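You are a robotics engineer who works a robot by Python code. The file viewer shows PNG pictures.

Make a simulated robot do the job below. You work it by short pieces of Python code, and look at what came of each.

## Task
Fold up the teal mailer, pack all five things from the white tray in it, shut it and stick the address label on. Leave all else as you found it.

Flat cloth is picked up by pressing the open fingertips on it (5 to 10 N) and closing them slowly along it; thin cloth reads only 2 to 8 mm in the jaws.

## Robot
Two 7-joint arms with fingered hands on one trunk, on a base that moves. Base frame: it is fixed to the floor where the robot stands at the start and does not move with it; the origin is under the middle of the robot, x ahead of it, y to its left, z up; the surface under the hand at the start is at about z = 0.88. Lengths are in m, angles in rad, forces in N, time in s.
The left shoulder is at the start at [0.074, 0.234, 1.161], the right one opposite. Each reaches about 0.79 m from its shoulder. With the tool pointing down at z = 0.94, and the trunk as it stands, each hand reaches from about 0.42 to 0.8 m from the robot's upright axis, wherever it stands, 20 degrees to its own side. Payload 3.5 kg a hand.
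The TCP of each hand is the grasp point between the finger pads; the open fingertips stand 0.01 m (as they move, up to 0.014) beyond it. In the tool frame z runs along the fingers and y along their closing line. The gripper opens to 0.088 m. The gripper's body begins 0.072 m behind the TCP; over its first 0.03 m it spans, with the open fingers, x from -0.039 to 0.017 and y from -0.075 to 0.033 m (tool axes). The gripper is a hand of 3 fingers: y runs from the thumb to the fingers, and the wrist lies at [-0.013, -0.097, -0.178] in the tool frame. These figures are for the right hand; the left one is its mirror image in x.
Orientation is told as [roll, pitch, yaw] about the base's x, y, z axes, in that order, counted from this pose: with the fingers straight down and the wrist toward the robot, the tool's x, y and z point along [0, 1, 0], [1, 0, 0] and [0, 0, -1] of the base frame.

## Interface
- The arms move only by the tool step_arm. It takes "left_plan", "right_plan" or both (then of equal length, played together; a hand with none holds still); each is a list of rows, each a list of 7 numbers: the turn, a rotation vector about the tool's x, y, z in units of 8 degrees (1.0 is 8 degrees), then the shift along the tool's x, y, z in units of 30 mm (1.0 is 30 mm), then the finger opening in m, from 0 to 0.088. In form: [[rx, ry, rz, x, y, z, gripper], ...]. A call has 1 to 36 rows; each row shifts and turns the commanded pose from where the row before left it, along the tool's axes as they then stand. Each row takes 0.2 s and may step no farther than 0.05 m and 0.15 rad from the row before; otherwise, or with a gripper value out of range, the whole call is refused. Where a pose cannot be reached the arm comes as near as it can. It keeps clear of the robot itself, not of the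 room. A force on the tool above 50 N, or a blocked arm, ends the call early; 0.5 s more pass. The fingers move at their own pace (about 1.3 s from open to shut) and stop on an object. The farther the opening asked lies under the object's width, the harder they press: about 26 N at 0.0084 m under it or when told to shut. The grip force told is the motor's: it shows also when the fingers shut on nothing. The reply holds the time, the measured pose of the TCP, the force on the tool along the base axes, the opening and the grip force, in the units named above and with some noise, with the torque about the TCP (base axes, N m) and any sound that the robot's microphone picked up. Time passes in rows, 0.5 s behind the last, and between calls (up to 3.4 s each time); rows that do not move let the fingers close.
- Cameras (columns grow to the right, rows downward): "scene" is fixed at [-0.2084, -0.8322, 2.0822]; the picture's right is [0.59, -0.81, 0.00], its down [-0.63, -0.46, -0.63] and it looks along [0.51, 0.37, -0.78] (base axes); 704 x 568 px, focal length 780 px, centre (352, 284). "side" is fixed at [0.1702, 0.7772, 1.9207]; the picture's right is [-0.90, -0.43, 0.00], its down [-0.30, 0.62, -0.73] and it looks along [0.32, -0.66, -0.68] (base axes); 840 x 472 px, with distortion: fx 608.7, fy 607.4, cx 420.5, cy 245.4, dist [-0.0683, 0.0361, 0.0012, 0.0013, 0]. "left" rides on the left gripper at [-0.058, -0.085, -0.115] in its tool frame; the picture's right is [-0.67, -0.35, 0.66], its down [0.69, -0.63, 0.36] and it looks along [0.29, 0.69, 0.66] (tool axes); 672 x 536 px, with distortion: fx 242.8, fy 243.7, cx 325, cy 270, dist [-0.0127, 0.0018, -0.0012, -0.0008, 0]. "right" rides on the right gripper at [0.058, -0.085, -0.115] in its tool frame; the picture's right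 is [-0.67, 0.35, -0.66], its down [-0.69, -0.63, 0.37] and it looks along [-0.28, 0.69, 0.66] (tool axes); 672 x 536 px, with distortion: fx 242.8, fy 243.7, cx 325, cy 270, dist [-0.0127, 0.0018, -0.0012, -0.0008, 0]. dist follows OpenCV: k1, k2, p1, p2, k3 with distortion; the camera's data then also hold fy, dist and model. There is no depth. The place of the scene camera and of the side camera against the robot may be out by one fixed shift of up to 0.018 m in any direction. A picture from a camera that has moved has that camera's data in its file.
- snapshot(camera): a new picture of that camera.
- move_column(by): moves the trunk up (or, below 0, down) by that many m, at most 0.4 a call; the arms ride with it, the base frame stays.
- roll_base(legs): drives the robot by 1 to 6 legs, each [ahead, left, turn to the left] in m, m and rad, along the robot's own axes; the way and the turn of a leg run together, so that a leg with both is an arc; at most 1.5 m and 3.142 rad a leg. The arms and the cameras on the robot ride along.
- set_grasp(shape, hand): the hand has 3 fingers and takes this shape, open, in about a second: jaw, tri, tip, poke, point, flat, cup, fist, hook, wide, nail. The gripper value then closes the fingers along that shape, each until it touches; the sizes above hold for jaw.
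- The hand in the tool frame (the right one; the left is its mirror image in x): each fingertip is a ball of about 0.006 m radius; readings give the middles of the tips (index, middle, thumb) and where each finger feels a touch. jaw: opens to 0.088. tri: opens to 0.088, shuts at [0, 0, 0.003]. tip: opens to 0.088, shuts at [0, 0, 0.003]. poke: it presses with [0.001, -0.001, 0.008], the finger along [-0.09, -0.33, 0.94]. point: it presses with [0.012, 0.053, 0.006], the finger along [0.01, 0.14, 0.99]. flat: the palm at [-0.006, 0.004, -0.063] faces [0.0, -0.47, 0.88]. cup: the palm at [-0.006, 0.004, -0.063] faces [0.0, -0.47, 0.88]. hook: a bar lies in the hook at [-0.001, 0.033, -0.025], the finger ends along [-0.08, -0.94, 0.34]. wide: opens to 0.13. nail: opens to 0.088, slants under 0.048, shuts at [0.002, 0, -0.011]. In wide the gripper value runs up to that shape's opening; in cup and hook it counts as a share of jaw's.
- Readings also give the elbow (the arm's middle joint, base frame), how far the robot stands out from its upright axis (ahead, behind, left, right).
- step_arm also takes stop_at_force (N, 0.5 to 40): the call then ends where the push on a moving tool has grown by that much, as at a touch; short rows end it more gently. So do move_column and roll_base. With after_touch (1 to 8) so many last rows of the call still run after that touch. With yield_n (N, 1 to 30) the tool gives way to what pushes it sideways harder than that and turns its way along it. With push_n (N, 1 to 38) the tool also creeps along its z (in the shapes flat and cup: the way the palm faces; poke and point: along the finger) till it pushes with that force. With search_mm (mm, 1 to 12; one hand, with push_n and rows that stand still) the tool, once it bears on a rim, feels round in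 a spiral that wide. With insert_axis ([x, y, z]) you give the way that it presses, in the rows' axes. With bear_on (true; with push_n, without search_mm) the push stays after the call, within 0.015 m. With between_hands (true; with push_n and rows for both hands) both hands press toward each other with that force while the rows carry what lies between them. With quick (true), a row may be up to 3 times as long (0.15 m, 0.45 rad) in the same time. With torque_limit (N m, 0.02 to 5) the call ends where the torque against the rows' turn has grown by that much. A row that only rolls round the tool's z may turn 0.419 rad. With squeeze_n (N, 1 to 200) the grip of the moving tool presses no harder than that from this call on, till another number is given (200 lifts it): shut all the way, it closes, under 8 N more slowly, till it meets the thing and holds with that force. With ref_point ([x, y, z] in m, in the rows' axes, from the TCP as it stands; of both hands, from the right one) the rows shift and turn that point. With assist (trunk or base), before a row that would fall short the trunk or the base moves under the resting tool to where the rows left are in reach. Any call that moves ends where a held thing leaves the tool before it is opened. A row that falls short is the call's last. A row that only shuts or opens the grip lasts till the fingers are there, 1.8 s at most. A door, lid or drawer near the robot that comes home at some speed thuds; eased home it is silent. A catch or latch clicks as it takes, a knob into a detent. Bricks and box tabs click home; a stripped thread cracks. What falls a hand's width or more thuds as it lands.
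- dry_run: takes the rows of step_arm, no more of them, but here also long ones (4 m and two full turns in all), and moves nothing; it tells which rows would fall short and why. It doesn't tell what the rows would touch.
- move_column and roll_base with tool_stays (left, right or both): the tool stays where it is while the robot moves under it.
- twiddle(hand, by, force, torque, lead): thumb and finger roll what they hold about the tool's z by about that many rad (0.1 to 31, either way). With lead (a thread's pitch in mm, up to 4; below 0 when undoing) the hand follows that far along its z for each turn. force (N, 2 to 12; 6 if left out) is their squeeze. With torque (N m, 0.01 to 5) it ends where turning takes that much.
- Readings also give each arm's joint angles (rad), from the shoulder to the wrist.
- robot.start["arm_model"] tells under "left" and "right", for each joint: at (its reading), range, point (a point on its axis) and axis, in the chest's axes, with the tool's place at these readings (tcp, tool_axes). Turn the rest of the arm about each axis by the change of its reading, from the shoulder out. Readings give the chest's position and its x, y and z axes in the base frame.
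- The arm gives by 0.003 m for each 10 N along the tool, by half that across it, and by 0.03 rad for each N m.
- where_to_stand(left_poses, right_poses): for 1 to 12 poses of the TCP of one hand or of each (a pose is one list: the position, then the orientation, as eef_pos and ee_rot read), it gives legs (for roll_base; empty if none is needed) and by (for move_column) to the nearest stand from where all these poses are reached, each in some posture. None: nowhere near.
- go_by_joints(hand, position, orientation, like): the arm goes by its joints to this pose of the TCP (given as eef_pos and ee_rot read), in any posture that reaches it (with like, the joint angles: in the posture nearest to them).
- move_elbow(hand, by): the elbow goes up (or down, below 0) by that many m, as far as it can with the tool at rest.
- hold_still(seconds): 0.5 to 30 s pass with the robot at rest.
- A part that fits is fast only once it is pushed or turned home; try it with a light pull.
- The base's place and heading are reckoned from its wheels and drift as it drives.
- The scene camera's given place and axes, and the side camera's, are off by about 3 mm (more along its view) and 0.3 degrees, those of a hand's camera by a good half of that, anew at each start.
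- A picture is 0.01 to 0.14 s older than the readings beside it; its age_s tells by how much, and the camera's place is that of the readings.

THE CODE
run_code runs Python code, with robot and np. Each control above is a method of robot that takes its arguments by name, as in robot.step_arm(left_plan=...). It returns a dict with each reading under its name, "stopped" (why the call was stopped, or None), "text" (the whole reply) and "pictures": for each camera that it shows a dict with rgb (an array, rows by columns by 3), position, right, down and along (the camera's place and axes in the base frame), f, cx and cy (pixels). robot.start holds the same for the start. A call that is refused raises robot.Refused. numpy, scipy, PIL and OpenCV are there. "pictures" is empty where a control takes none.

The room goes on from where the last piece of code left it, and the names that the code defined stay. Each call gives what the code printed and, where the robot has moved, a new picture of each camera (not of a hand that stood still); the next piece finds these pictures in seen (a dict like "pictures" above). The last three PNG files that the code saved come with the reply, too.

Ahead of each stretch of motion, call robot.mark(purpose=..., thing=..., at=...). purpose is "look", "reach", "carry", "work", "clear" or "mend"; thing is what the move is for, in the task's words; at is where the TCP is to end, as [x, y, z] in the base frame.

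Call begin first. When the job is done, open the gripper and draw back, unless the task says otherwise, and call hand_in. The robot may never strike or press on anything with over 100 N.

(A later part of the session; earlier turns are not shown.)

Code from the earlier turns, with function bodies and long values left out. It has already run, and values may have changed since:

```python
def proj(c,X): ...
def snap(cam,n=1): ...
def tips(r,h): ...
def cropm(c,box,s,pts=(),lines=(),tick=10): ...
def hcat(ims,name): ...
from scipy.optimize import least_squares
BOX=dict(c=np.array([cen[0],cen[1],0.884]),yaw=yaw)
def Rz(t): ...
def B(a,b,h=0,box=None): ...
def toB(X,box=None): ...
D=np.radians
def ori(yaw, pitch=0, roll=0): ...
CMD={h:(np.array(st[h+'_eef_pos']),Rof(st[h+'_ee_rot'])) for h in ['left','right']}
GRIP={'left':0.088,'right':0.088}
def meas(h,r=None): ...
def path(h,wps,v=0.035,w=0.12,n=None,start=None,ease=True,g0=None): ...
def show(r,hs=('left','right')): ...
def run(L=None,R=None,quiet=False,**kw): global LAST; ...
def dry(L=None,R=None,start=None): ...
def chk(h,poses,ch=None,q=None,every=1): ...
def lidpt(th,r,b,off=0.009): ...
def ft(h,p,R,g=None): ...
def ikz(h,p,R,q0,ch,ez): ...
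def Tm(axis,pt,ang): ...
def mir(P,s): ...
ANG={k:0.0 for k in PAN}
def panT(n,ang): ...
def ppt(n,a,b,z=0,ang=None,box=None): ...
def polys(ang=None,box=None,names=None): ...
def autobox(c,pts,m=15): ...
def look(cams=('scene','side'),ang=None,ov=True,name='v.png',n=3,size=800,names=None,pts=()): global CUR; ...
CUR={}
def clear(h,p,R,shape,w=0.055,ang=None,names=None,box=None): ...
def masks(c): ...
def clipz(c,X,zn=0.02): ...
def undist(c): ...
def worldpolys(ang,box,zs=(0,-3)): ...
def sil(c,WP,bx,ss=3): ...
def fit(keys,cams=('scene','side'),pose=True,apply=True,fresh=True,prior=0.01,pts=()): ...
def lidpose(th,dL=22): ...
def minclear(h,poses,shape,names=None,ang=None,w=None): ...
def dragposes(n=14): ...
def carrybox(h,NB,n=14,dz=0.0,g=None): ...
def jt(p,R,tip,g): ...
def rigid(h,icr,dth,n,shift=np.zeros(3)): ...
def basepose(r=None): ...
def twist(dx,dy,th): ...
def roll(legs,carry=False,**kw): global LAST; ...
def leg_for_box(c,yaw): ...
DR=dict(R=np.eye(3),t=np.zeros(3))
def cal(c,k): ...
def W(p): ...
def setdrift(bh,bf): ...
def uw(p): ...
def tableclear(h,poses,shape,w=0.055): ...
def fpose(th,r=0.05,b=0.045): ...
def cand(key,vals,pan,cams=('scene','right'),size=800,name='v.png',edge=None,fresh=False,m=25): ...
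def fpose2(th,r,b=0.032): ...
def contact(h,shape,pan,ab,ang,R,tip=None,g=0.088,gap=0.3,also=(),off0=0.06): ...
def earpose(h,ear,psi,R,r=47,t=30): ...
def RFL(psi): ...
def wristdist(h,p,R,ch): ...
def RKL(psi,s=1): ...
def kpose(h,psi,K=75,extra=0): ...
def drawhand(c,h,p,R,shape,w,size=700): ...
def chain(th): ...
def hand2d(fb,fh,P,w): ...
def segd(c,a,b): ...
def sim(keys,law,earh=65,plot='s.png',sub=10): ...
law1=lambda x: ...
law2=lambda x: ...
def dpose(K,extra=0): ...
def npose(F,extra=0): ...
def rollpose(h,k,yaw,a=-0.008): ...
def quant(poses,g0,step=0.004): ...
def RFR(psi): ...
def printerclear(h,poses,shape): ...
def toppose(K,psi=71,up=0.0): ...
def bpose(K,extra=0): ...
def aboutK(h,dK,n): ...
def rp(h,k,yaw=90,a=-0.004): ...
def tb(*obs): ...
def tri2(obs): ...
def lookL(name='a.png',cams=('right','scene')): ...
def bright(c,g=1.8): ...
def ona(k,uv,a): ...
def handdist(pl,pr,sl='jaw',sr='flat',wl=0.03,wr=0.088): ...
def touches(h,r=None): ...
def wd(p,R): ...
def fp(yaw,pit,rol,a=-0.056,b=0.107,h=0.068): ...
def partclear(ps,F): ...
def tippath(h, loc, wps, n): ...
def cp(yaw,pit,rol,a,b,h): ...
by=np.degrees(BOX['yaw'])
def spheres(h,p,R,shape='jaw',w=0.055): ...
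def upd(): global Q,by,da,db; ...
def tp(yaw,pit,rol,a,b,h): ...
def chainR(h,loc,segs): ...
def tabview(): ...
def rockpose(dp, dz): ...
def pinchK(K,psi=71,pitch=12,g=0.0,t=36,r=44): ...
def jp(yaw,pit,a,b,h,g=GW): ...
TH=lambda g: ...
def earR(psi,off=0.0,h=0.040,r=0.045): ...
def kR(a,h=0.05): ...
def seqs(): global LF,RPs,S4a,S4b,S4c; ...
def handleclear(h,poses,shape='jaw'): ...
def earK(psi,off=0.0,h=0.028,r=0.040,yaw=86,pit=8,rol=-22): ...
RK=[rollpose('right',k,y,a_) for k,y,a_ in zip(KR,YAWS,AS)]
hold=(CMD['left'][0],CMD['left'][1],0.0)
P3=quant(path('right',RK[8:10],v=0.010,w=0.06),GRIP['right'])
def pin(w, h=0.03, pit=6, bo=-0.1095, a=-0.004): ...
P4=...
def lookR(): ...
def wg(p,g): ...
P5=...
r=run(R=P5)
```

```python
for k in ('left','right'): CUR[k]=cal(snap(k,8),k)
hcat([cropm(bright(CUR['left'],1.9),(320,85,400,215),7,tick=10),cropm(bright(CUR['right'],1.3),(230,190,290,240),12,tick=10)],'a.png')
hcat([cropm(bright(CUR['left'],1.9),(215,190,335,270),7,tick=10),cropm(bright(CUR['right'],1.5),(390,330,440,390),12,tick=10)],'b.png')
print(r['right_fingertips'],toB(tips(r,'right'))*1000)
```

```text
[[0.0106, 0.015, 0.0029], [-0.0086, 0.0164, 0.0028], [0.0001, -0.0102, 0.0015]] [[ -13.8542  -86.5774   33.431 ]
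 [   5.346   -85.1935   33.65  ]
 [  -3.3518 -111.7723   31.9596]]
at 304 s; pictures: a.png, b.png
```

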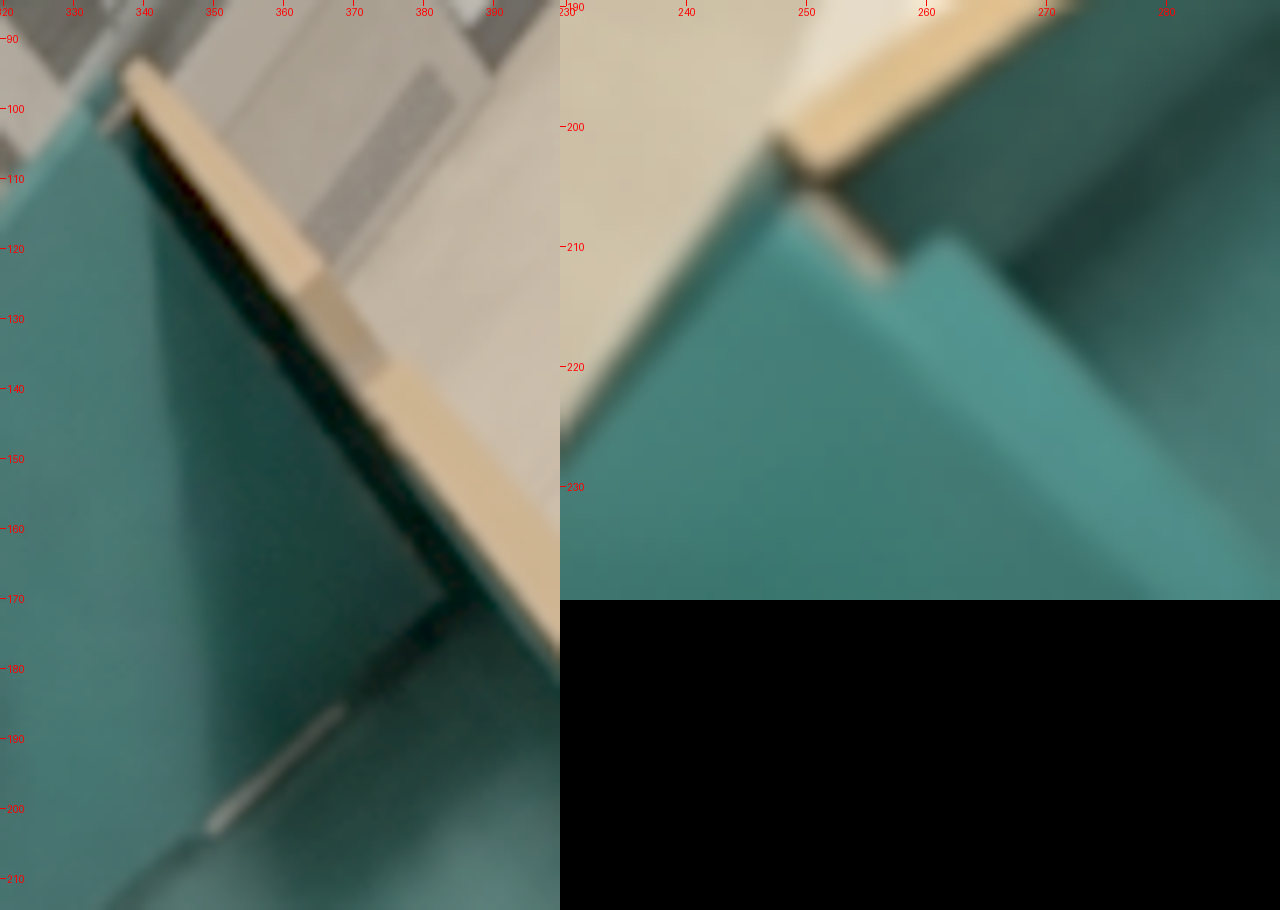

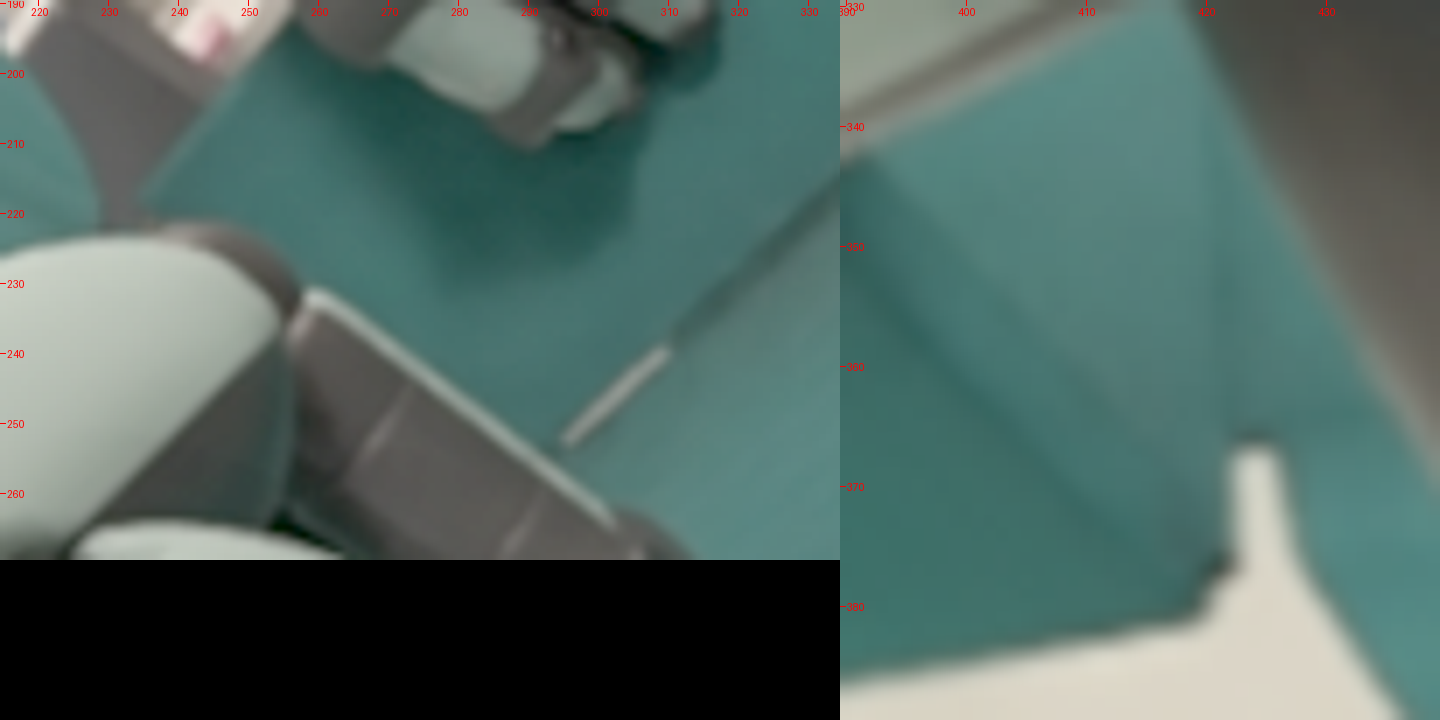

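```python
obs=[('left',('iR',-65.5,-243,-3),(383,170)),('left',('iR',-68,-180.5,-3),(335,104)),('left',('sR',-69,-180.5,-3),(331,99)),
     ('right',('oR',-72,-172.5,-3),(247.5,208)),('right',('sR',-69,-172.5,-3),(256,214)),('right',('sR',-69,-180.5,-3),(262,209)),('right',('oR',72,-172.5,-3),(419.5,381.5)),
     ('right',('oR',-72,-108.5,-3),(198.5,268)),('right',('oR',72,-108.5,-3),(347,392))]
def fitR(obs,x0=(90,60,100)):
    def un(v):
        a=dict(ANG); a.update(oR=v[0],sR=v[1],iR=v[2]); bx=dict(c=B(v[3]/1000,v[4]/1000,0),yaw=BOX['yaw']+D(v[5])); return a,bx
    def f(v):
        a,bx=un(v); return np.r_[np.concatenate([proj(CUR[k],ppt(*p,a,bx))-np.array(uv) for k,p,uv in obs]),0.3*v[3:]]
    s=least_squares(f,np.r_[x0,0,0,0]); print(s.x.round(1),s.fun.round(1)); a,bx=un(s.x)
    for nm,p in [('outer top',('oR',0,-172.5,-1.5)),('inner hinge',('sR',0,-180.5,-1.5)),('inner bottom',('iR',0,-243,-1.5)),('tab end',('iR',0,-246,-1.5))]: print(nm,(toB(ppt(*p,a,bx),bx)*1000).round(1))
    return a,bx
a,bx=fitR(obs)
print([ (toB(x,bx)*1000).round(1) for x in tips(r,'right')])
```

```text
[87.6 91.9 78.   1.   4.2  0.1] [-0.6  0.2 -2.1  0.8  1.6  3.  -0.7  3.2 -1.1 -1.2  0.9 -2.8 -1.1 -0.1 -0.5  0.  -1.4 -0.1  0.3  1.3  0. ]
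outer top [  -0.  -111.2   62.4]
inner hinge [   0.  -103.2   62.5]
inner bottom [ -0.  -89.7   1.5]
tab end [ -0.  -89.   -1.4]
[array([-15. , -90.7,  33.4]), array([  4.2, -89.4,  33.7]), array([  -4.5, -116. ,   32. ])]
at 304 s; pictures: none, as the robot has not moved
```

```python
ANG.update(oR=88,sR=90,iR=79,eFR=90,eKR=90)
fit(['K'],cams=('scene','side','left','right'),apply=False)
p,R=CMD['right']; loc=np.array([0,-0.005,0.002]); piv=p+R@loc
P6=[]
for pit in (9,12,15,18,18):
    Rn=ori(by+90,pit); P6.append((piv-Rn@loc+np.array([0,0,0.001]),Rn,0.0))
r=run(R=P6)
print(touches('right'),toB(tips(r,'right'))*1000)
lookR()
```

```text
Traceback (most recent call last):
  File "code21", line 54, in fit
    r0=f(v,sg); J=np.array([(f(v+hh*e,sg)-f(v-hh*e,sg))/(2*hh) for e in np.eye(len(v))]).T
  File "code21", line 47, in f
    m=sil(c,WP,bx); e=(1-m)*t-m*b
  File "code21", line 32, in sil
    uv=(pin(c,np.vstack(Q))-np.array(bx[:2])+0.5)*ss-0.5
        ~~~^^^^^^^^^^^^^^^^
  File "code164", line 3, in pin
    R=ori(by+90,pit); th=np.array([0,-w/2-0.006,0.003]); return (B(a,bo-0.006,h)-R@th,R,w)
                                     ^^
TypeError: bad operand type for unary -: 'dict'
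at 304 s; pictures: none, as the robot has not moved
```

```python
pinp=pin
def pin(c,X):
    d=X-c['position']; z=d@c['along']; return np.stack([c['cx']+c['f']*(d@c['right'])/z,c['cy']+c.get('fy',c['f'])*(d@c['down'])/z],-1)
fit(['K'],cams=('scene','side','left','right'),apply=False)
p,R=CMD['right']; loc=np.array([0,-0.005,0.002]); piv=p+R@loc
P6=[]
for pit in (9,12,15,18,18):
    Rn=ori(by+90,pit); P6.append((piv-Rn@loc+np.array([0,0,0.001]),Rn,0.0))
r=run(R=P6)
print(touches('right'),toB(tips(r,'right'))*1000)
lookR()
```

```text
box [ 0.4008 -0.017   0.884 ] -38.55 {'K': (np.float64(87.2), np.float64(0.1))}
t 304.9 stopped: None
left pos [0.4216 0.0062 0.8912] box [0.0029 0.0309 0.0072] err [0.0005 0.0003 0.0077] rot err 0.004 F [-0.9, -2.3, 13.9] w 0.0002 gf 26.7
right pos [ 0.3297 -0.0934  0.9181] box [-0.0062 -0.1043  0.0341] err [-0.001   0.0023  0.    ] rot err 0.009 F [1.9, 5.0, 0.1] w 0.0166 gf 26.3
  | left_touch: [-, [0.0065, 0.0005, 0.0026], -]
  | right_touch: [[0.0007, 0.0134, 0.003], [-0.008, 0.0125, 0.0023], [0.0001, -0.0052, 0.0015]]
  | right joints allow a turn about the tool's z of: [2.793, -3.316]
  | stops so far: 2, the hardest at 52 N
[array([ -7. , -90.7,  35.3]), array([  1.7, -91.7,  35.7]), array([  -6.3, -108.8,   31.1])] [[  -7.4346  -88.0252   35.9303]
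 [   2.2636  -87.7958   36.4117]
 [  -6.4641 -112.7913   30.674 ]]
at 305 s; pictures: scene, right, side, a.png
```

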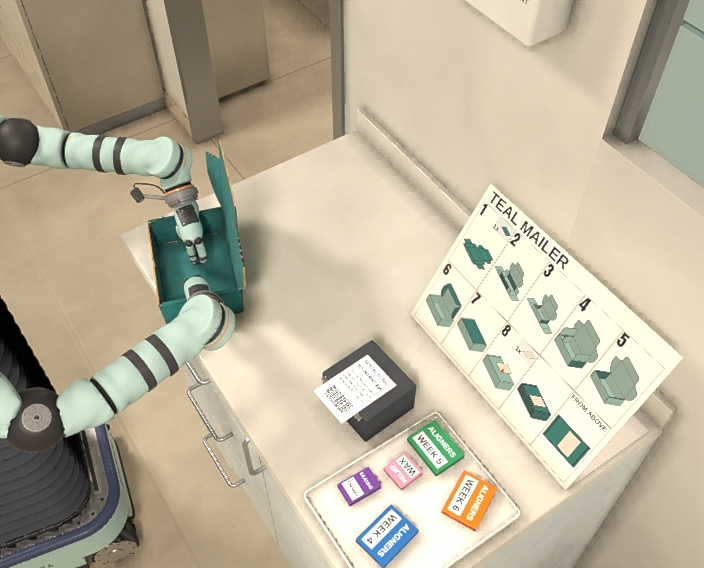

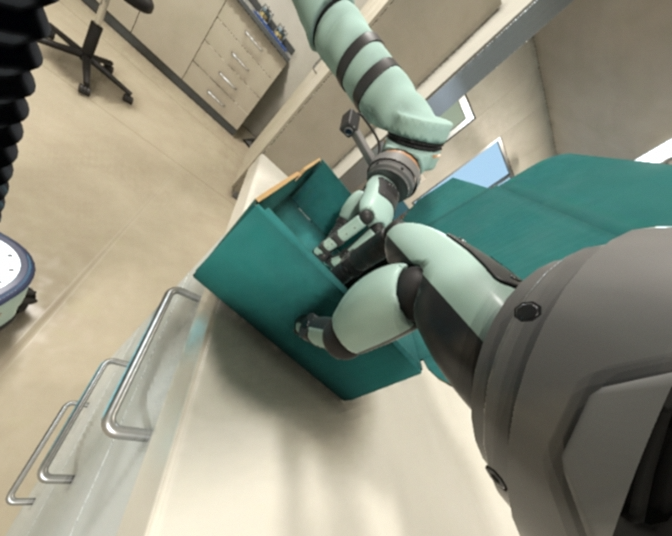

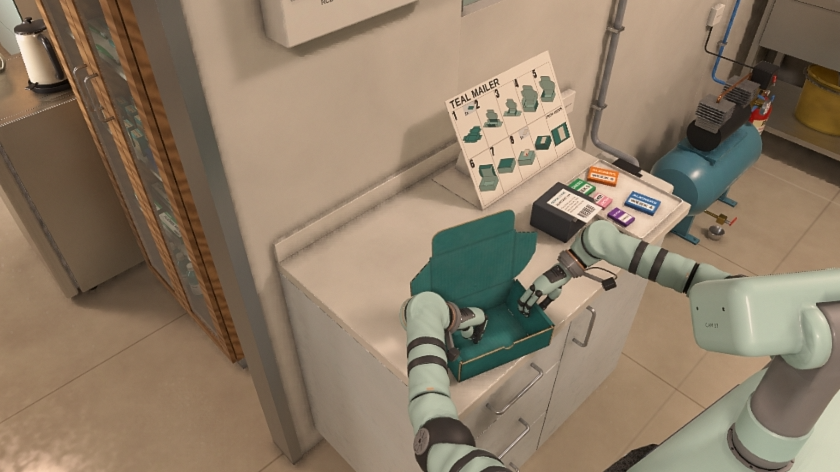

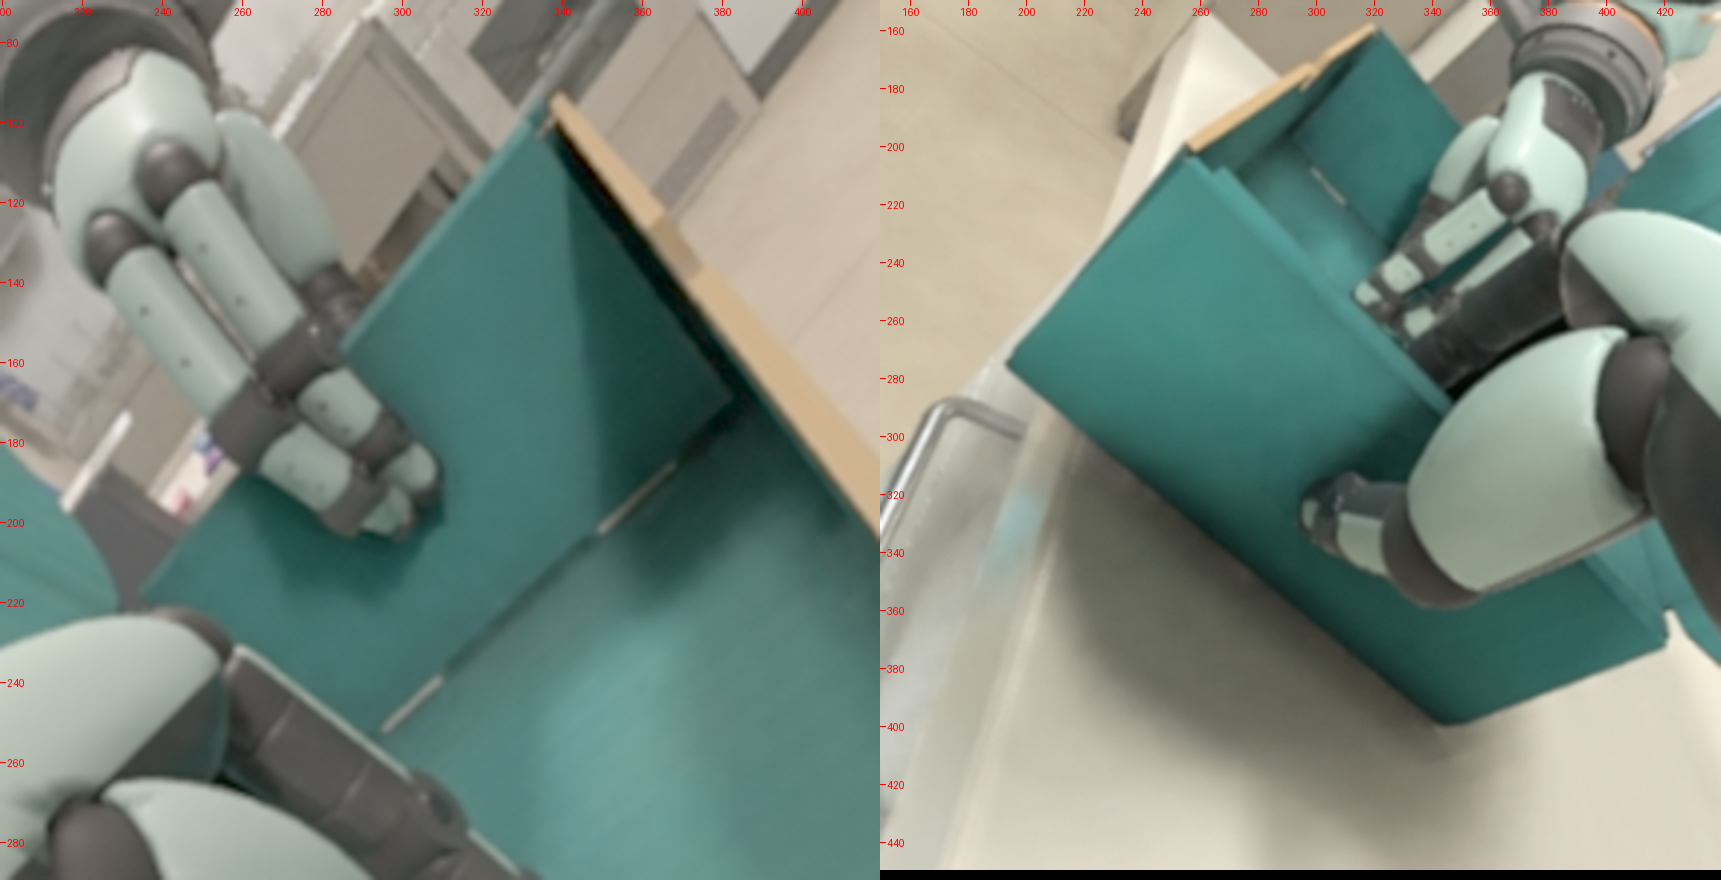

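```python
Q1=[wg(pinp(0.020,0.029,15,-0.1085),0.023),wg(pinp(0.023,0.027,12,-0.1088),0.023),pinp(0.027,0.023,8,-0.109),pinp(0.027,0.018,5,-0.109),pinp(0.027,0.0135,3,-0.109),pinp(0.027,0.0115,2,-0.109),pinp(0.027,0.0115,2,-0.109)]
a=dict(ANG); a.update(oR=91,sR=90,iR=72)
print([clear('right',p[0],p[1],'jaw',p[2],ang=a,names=['sR','base']) for p in (Q1[-1],pinp(0.010,0.012,12))])
robot.mark(purpose='work',thing='teal mailer (press the right inner wall out against the ears)',at=[float(x) for x in pinp(0.010,0.012,10)[0]])
r=run(R=Q1)
print(touches('right'),toB(tips(r,'right'))*1000)
if not r['stopped'] and np.linalg.norm(r['right_ft_force'])<10:
    Q2=[wg(pinp(w,0.0115,pit,-0.109),0.0) for w,pit in ((0.025,3),(0.022,5),(0.020,7),(0.018,9),(0.018,10),(0.018,10))]
    r=run(R=Q2)
    print(touches('right'),toB(tips(r,'right'))*1000)
lookR()
```

```text
[{'sR': (3.7, 23), 'base': (6.9, 12)}, {'sR': (-3.6, 6), 'base': (7.7, 28)}]
t 306.7 stopped: None
left pos [0.4216 0.0061 0.8911] box [0.003  0.0308 0.0071] err [0.0005 0.0002 0.0076] rot err 0.002 F [-0.8, -0.8, 14.7] w 0.0002 gf 25.9
right pos [ 0.3347 -0.088   0.9012] box [-0.0057 -0.097   0.0172] err [-0.0022  0.      0.002 ] rot err 0.003 F [0.1, -2.7, 3.6] w 0.0281 gf 0.0
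  | right_touch: [[-0.0006, 0.0169, 0.0039], [-0.0072, 0.0175, 0.0044], [-0.001, -0.0108, 0.0011]]
  | right joints allow a turn about the tool's z of: [3.316, -1.222]
  | stops so far: 2, the hardest at 52 N
[array([ -5.1, -80. ,  13.9]), array([  1.5, -79.4,  13.4]), array([  -4.7, -107.7,   15.7])] [[  -5.2814  -77.5044   15.1992]
 [   4.219   -77.0124   14.8984]
 [  -4.5502 -113.1368   15.4153]]
t 308.0 stopped: None
left pos [0.4221 0.0066 0.891 ] box [0.003  0.0315 0.007 ] err [0.001  0.0007 0.0075] rot err 0.003 F [0.6, 1.6, 14.8] w 0.0002 gf 26.4
right pos [ 0.3302 -0.0925  0.9007] box [-0.0064 -0.1033  0.0167] err [-0.0035 -0.0005 -0.0004] rot err 0.008 F [-2.8, -4.9, -2.8] w 0.0121 gf 25.8
  | right_touch: [[0.0023, 0.0055, 0.0007], [-0.0111, 0.0061, 0.0005], [0.0, -0.0041, 0.0001]]
  | right joints allow a turn about the tool's z of: [3.316, -1.396]
  | stops so far: 2, the hardest at 52 N
[array([ -8.7, -97.8,  16.9]), array([  4.7, -97.2,  17.2]), array([  -6.4, -107.3,   15.9])] [[  -9.1403  -94.2519   16.4215]
 [   3.5619  -93.9026   17.6507]
 [  -6.3729 -109.7405   15.7117]]
at 308 s; pictures: scene, right, side, a.png
```

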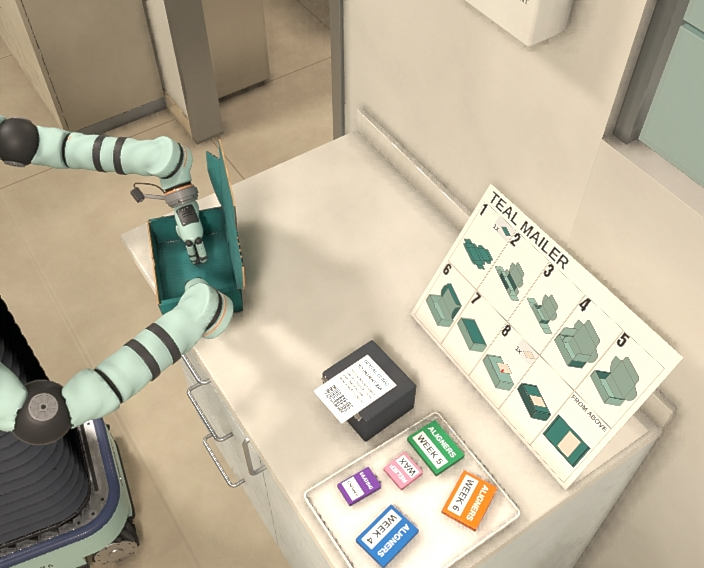

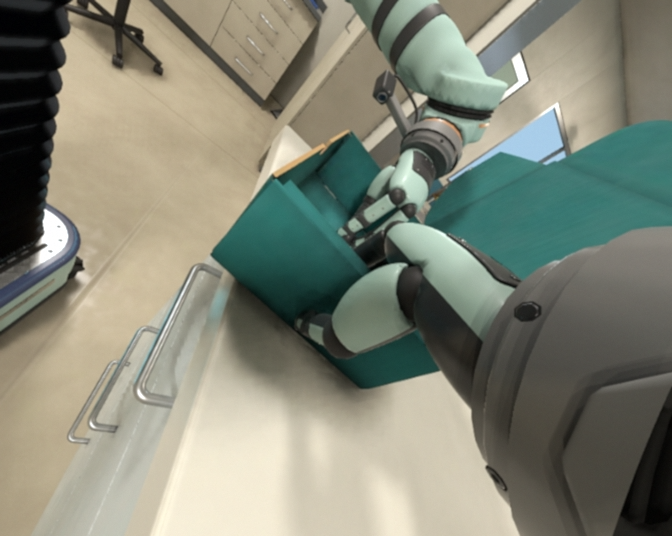

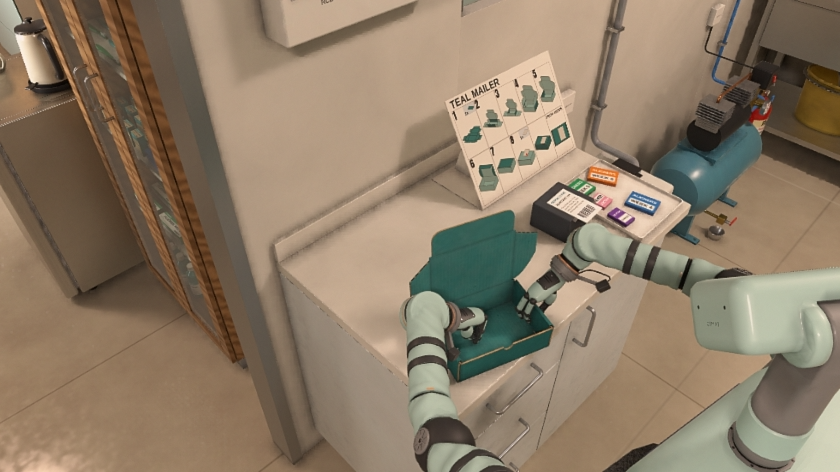

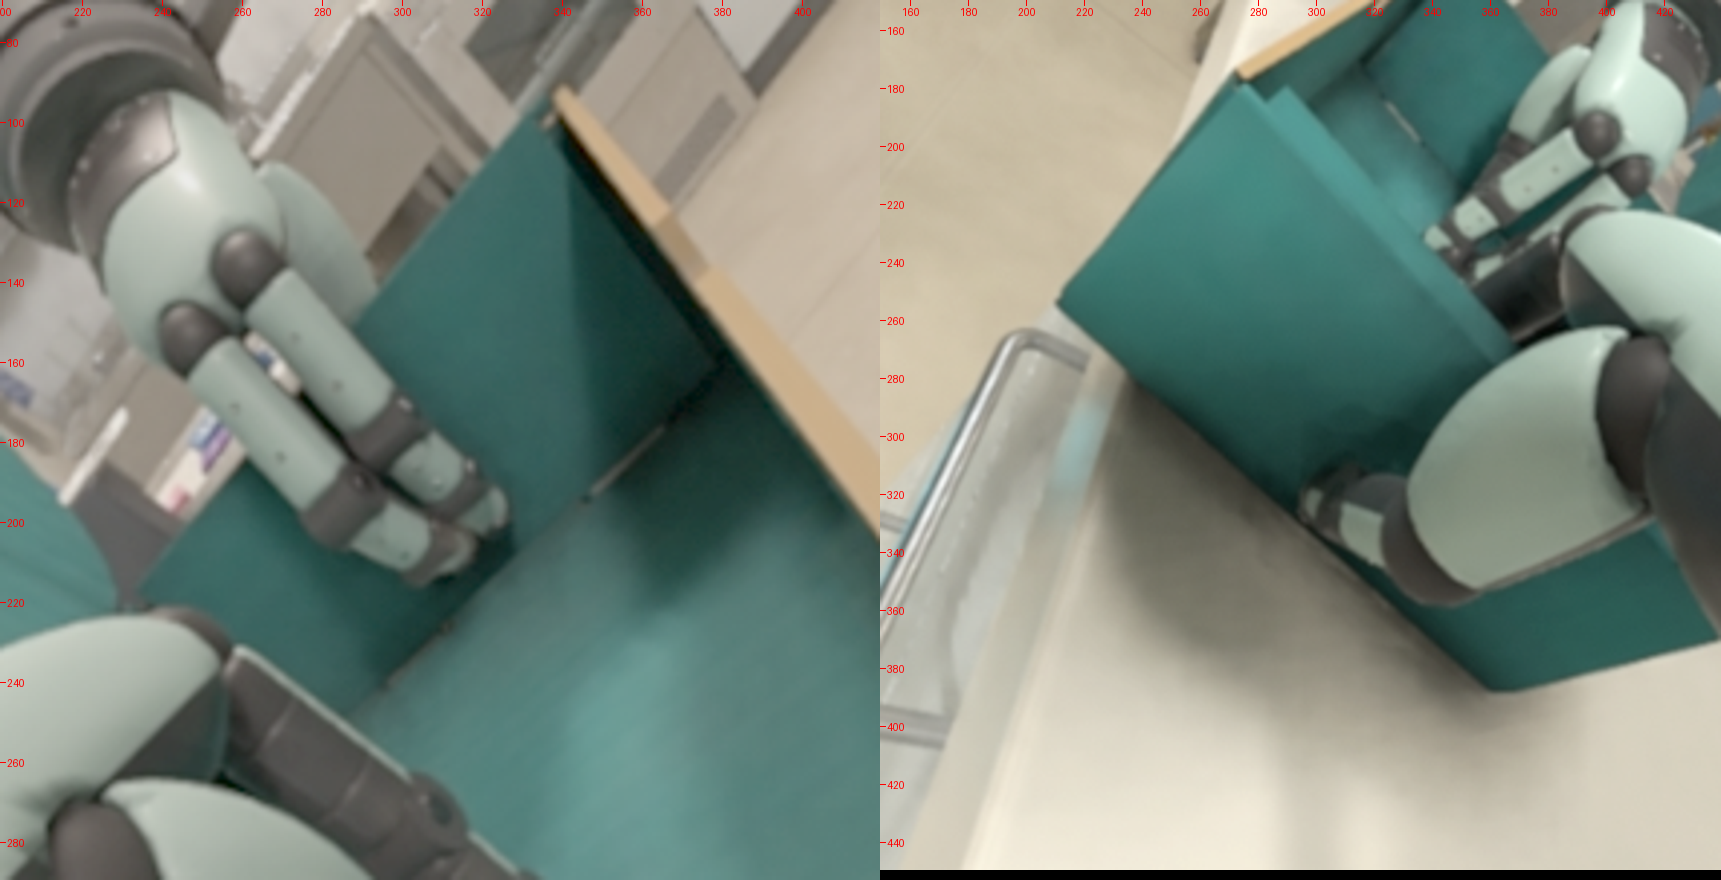

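```python
p,R=meas('right'); pb=toB(p)
Q3=[(B(-0.006,-0.1035,h),ori(by+90,pit),0.0) for h,pit in ((0.0155,8),(0.0135,5),(0.0115,2),(0.0100,-1),(0.0090,-3),(0.0090,-3))]
robot.mark(purpose='work',thing='teal mailer (press the right inner wall down till the tabs click)',at=[float(x) for x in Q3[-1][0]])
r=run(R=Q3)
print(touches('right'),toB(tips(r,'right'))*1000)
lookR()
```

```text
t 309.5 stopped: None
left pos [0.4219 0.0068 0.8911] box [0.0028 0.0315 0.0071] err [0.0008 0.0009 0.0076] rot err 0.006 F [3.3, -0.5, 14.5] w 0.0002 gf 25.8
right pos [ 0.3304 -0.0933  0.9   ] box [-0.0057 -0.1038  0.016 ] err [ 0.     -0.0004  0.007 ] rot err 0.01 F [0.3, -2.9, 11.5] w 0.0117 gf 26.2
  | right_touch: [[0.0036, 0.006, 0.0023], [-0.0086, 0.0054, 0.0011], [0.0007, -0.0035, 0.0002]]
  | right joints allow a turn about the tool's z of: [3.316, -1.222]
  | heard: click, click
  | stops so far: 2, the hardest at 52 N
[array([ -9.3, -97.9,  13.4]), array([  2.9, -98.5,  14.7]), array([  -6.4, -107.3,   16. ])] [[  -8.4374  -95.0088   13.7738]
 [   2.9565  -94.7573   14.6435]
 [  -5.7357 -110.3016   16.3988]]
at 310 s; pictures: scene, right, side, a.png
```

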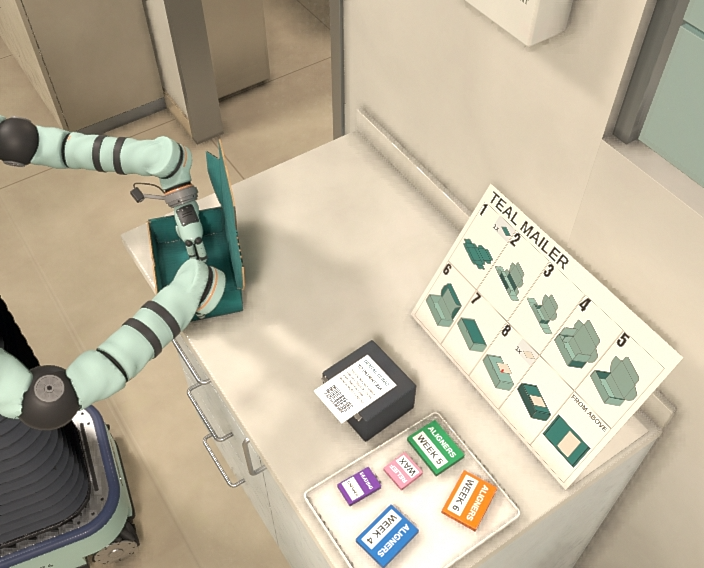

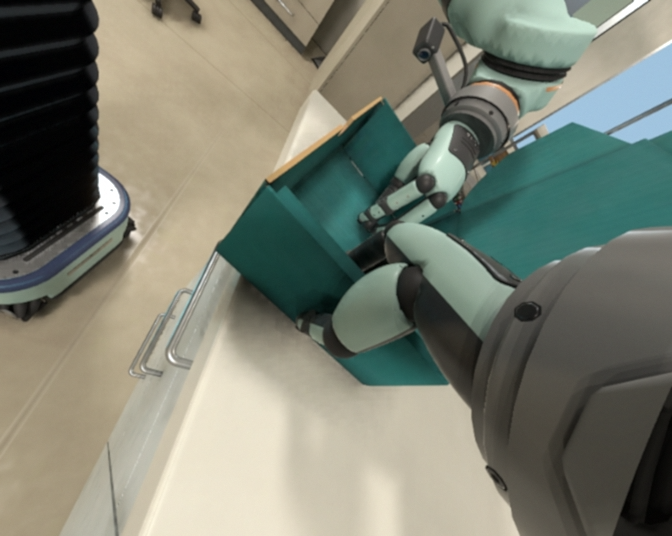

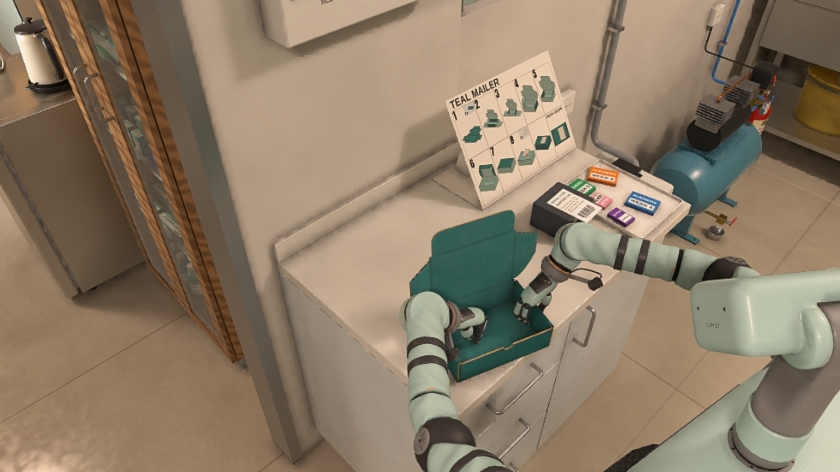

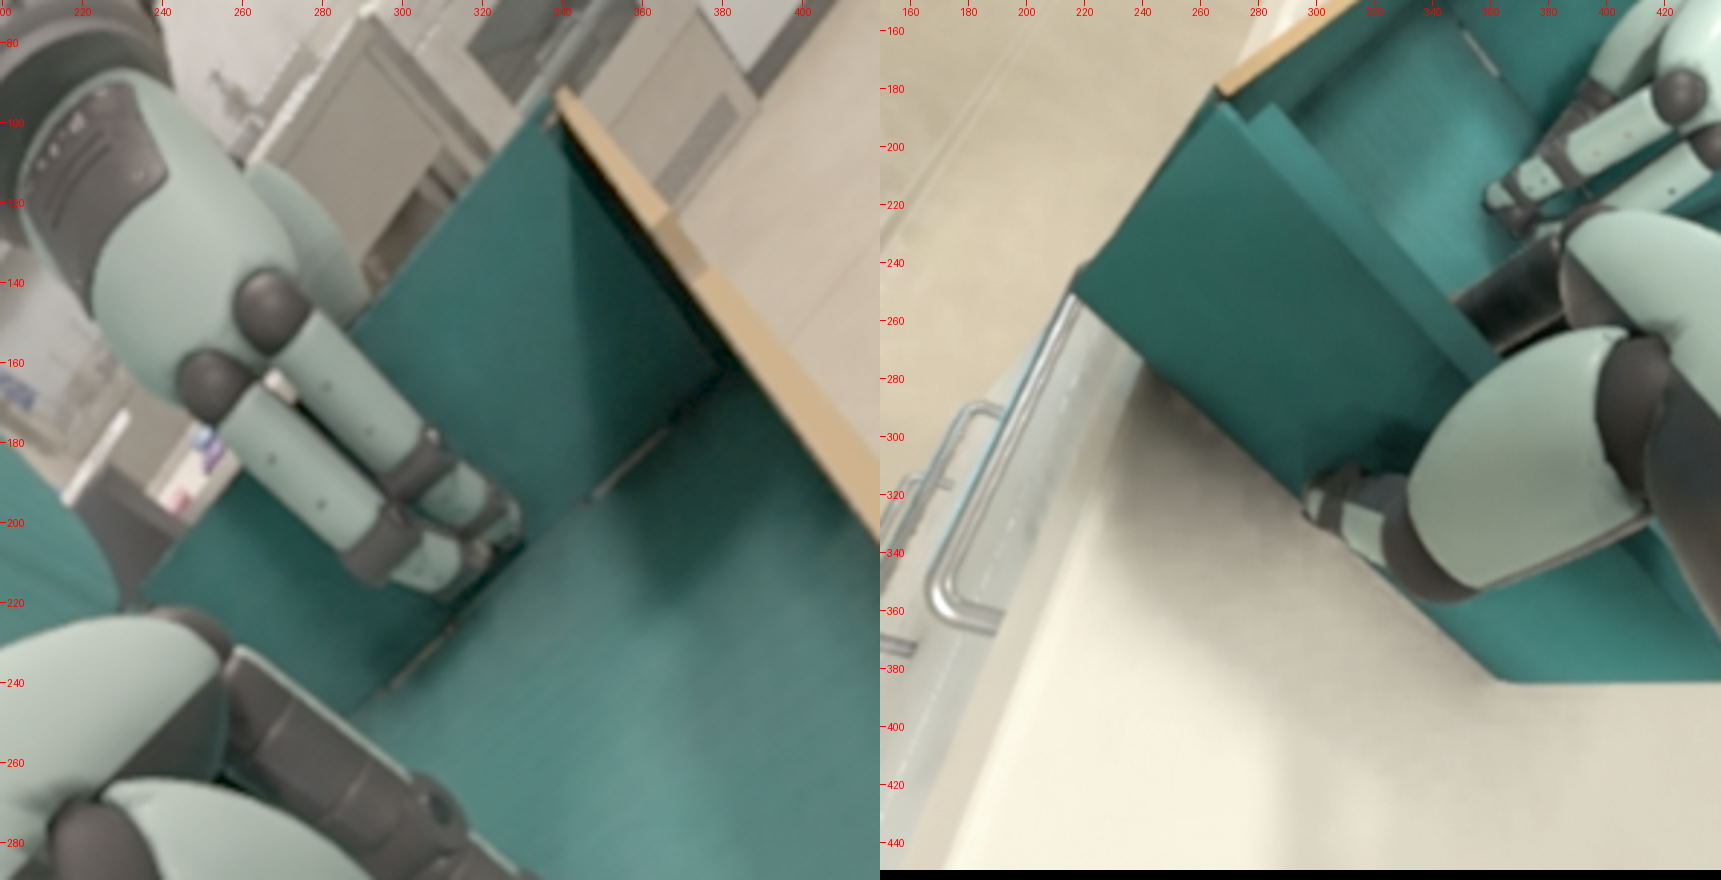

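```python
ANG.update(oR=90,sR=90,iR=90,eFR=90,eKR=90)
fit(['K'],cams=('scene','side','left','right')); upd()
for k in ('scene','side'): CUR[k]=cal(snap(k,16),k)
cropm(CUR['scene'],(295,400,535,568),6.5,tick=10).save('a.png')
cropm(CUR['side'],(555,150,700,245),11,tick=10).save('b.png')
print(DR)
```

```text
box [ 0.4012 -0.0147  0.884 ] -39.27 {'K': (np.float64(87.2), np.float64(0.2))}
{'R': array([[ 1.    , -0.0033,  0.    ],
       [ 0.0033,  1.    ,  0.    ],
       [ 0.    ,  0.    ,  1.    ]]), 't': array([-0.0028,  0.0047,  0.    ])}
at 310 s; pictures: a.png, b.png
```

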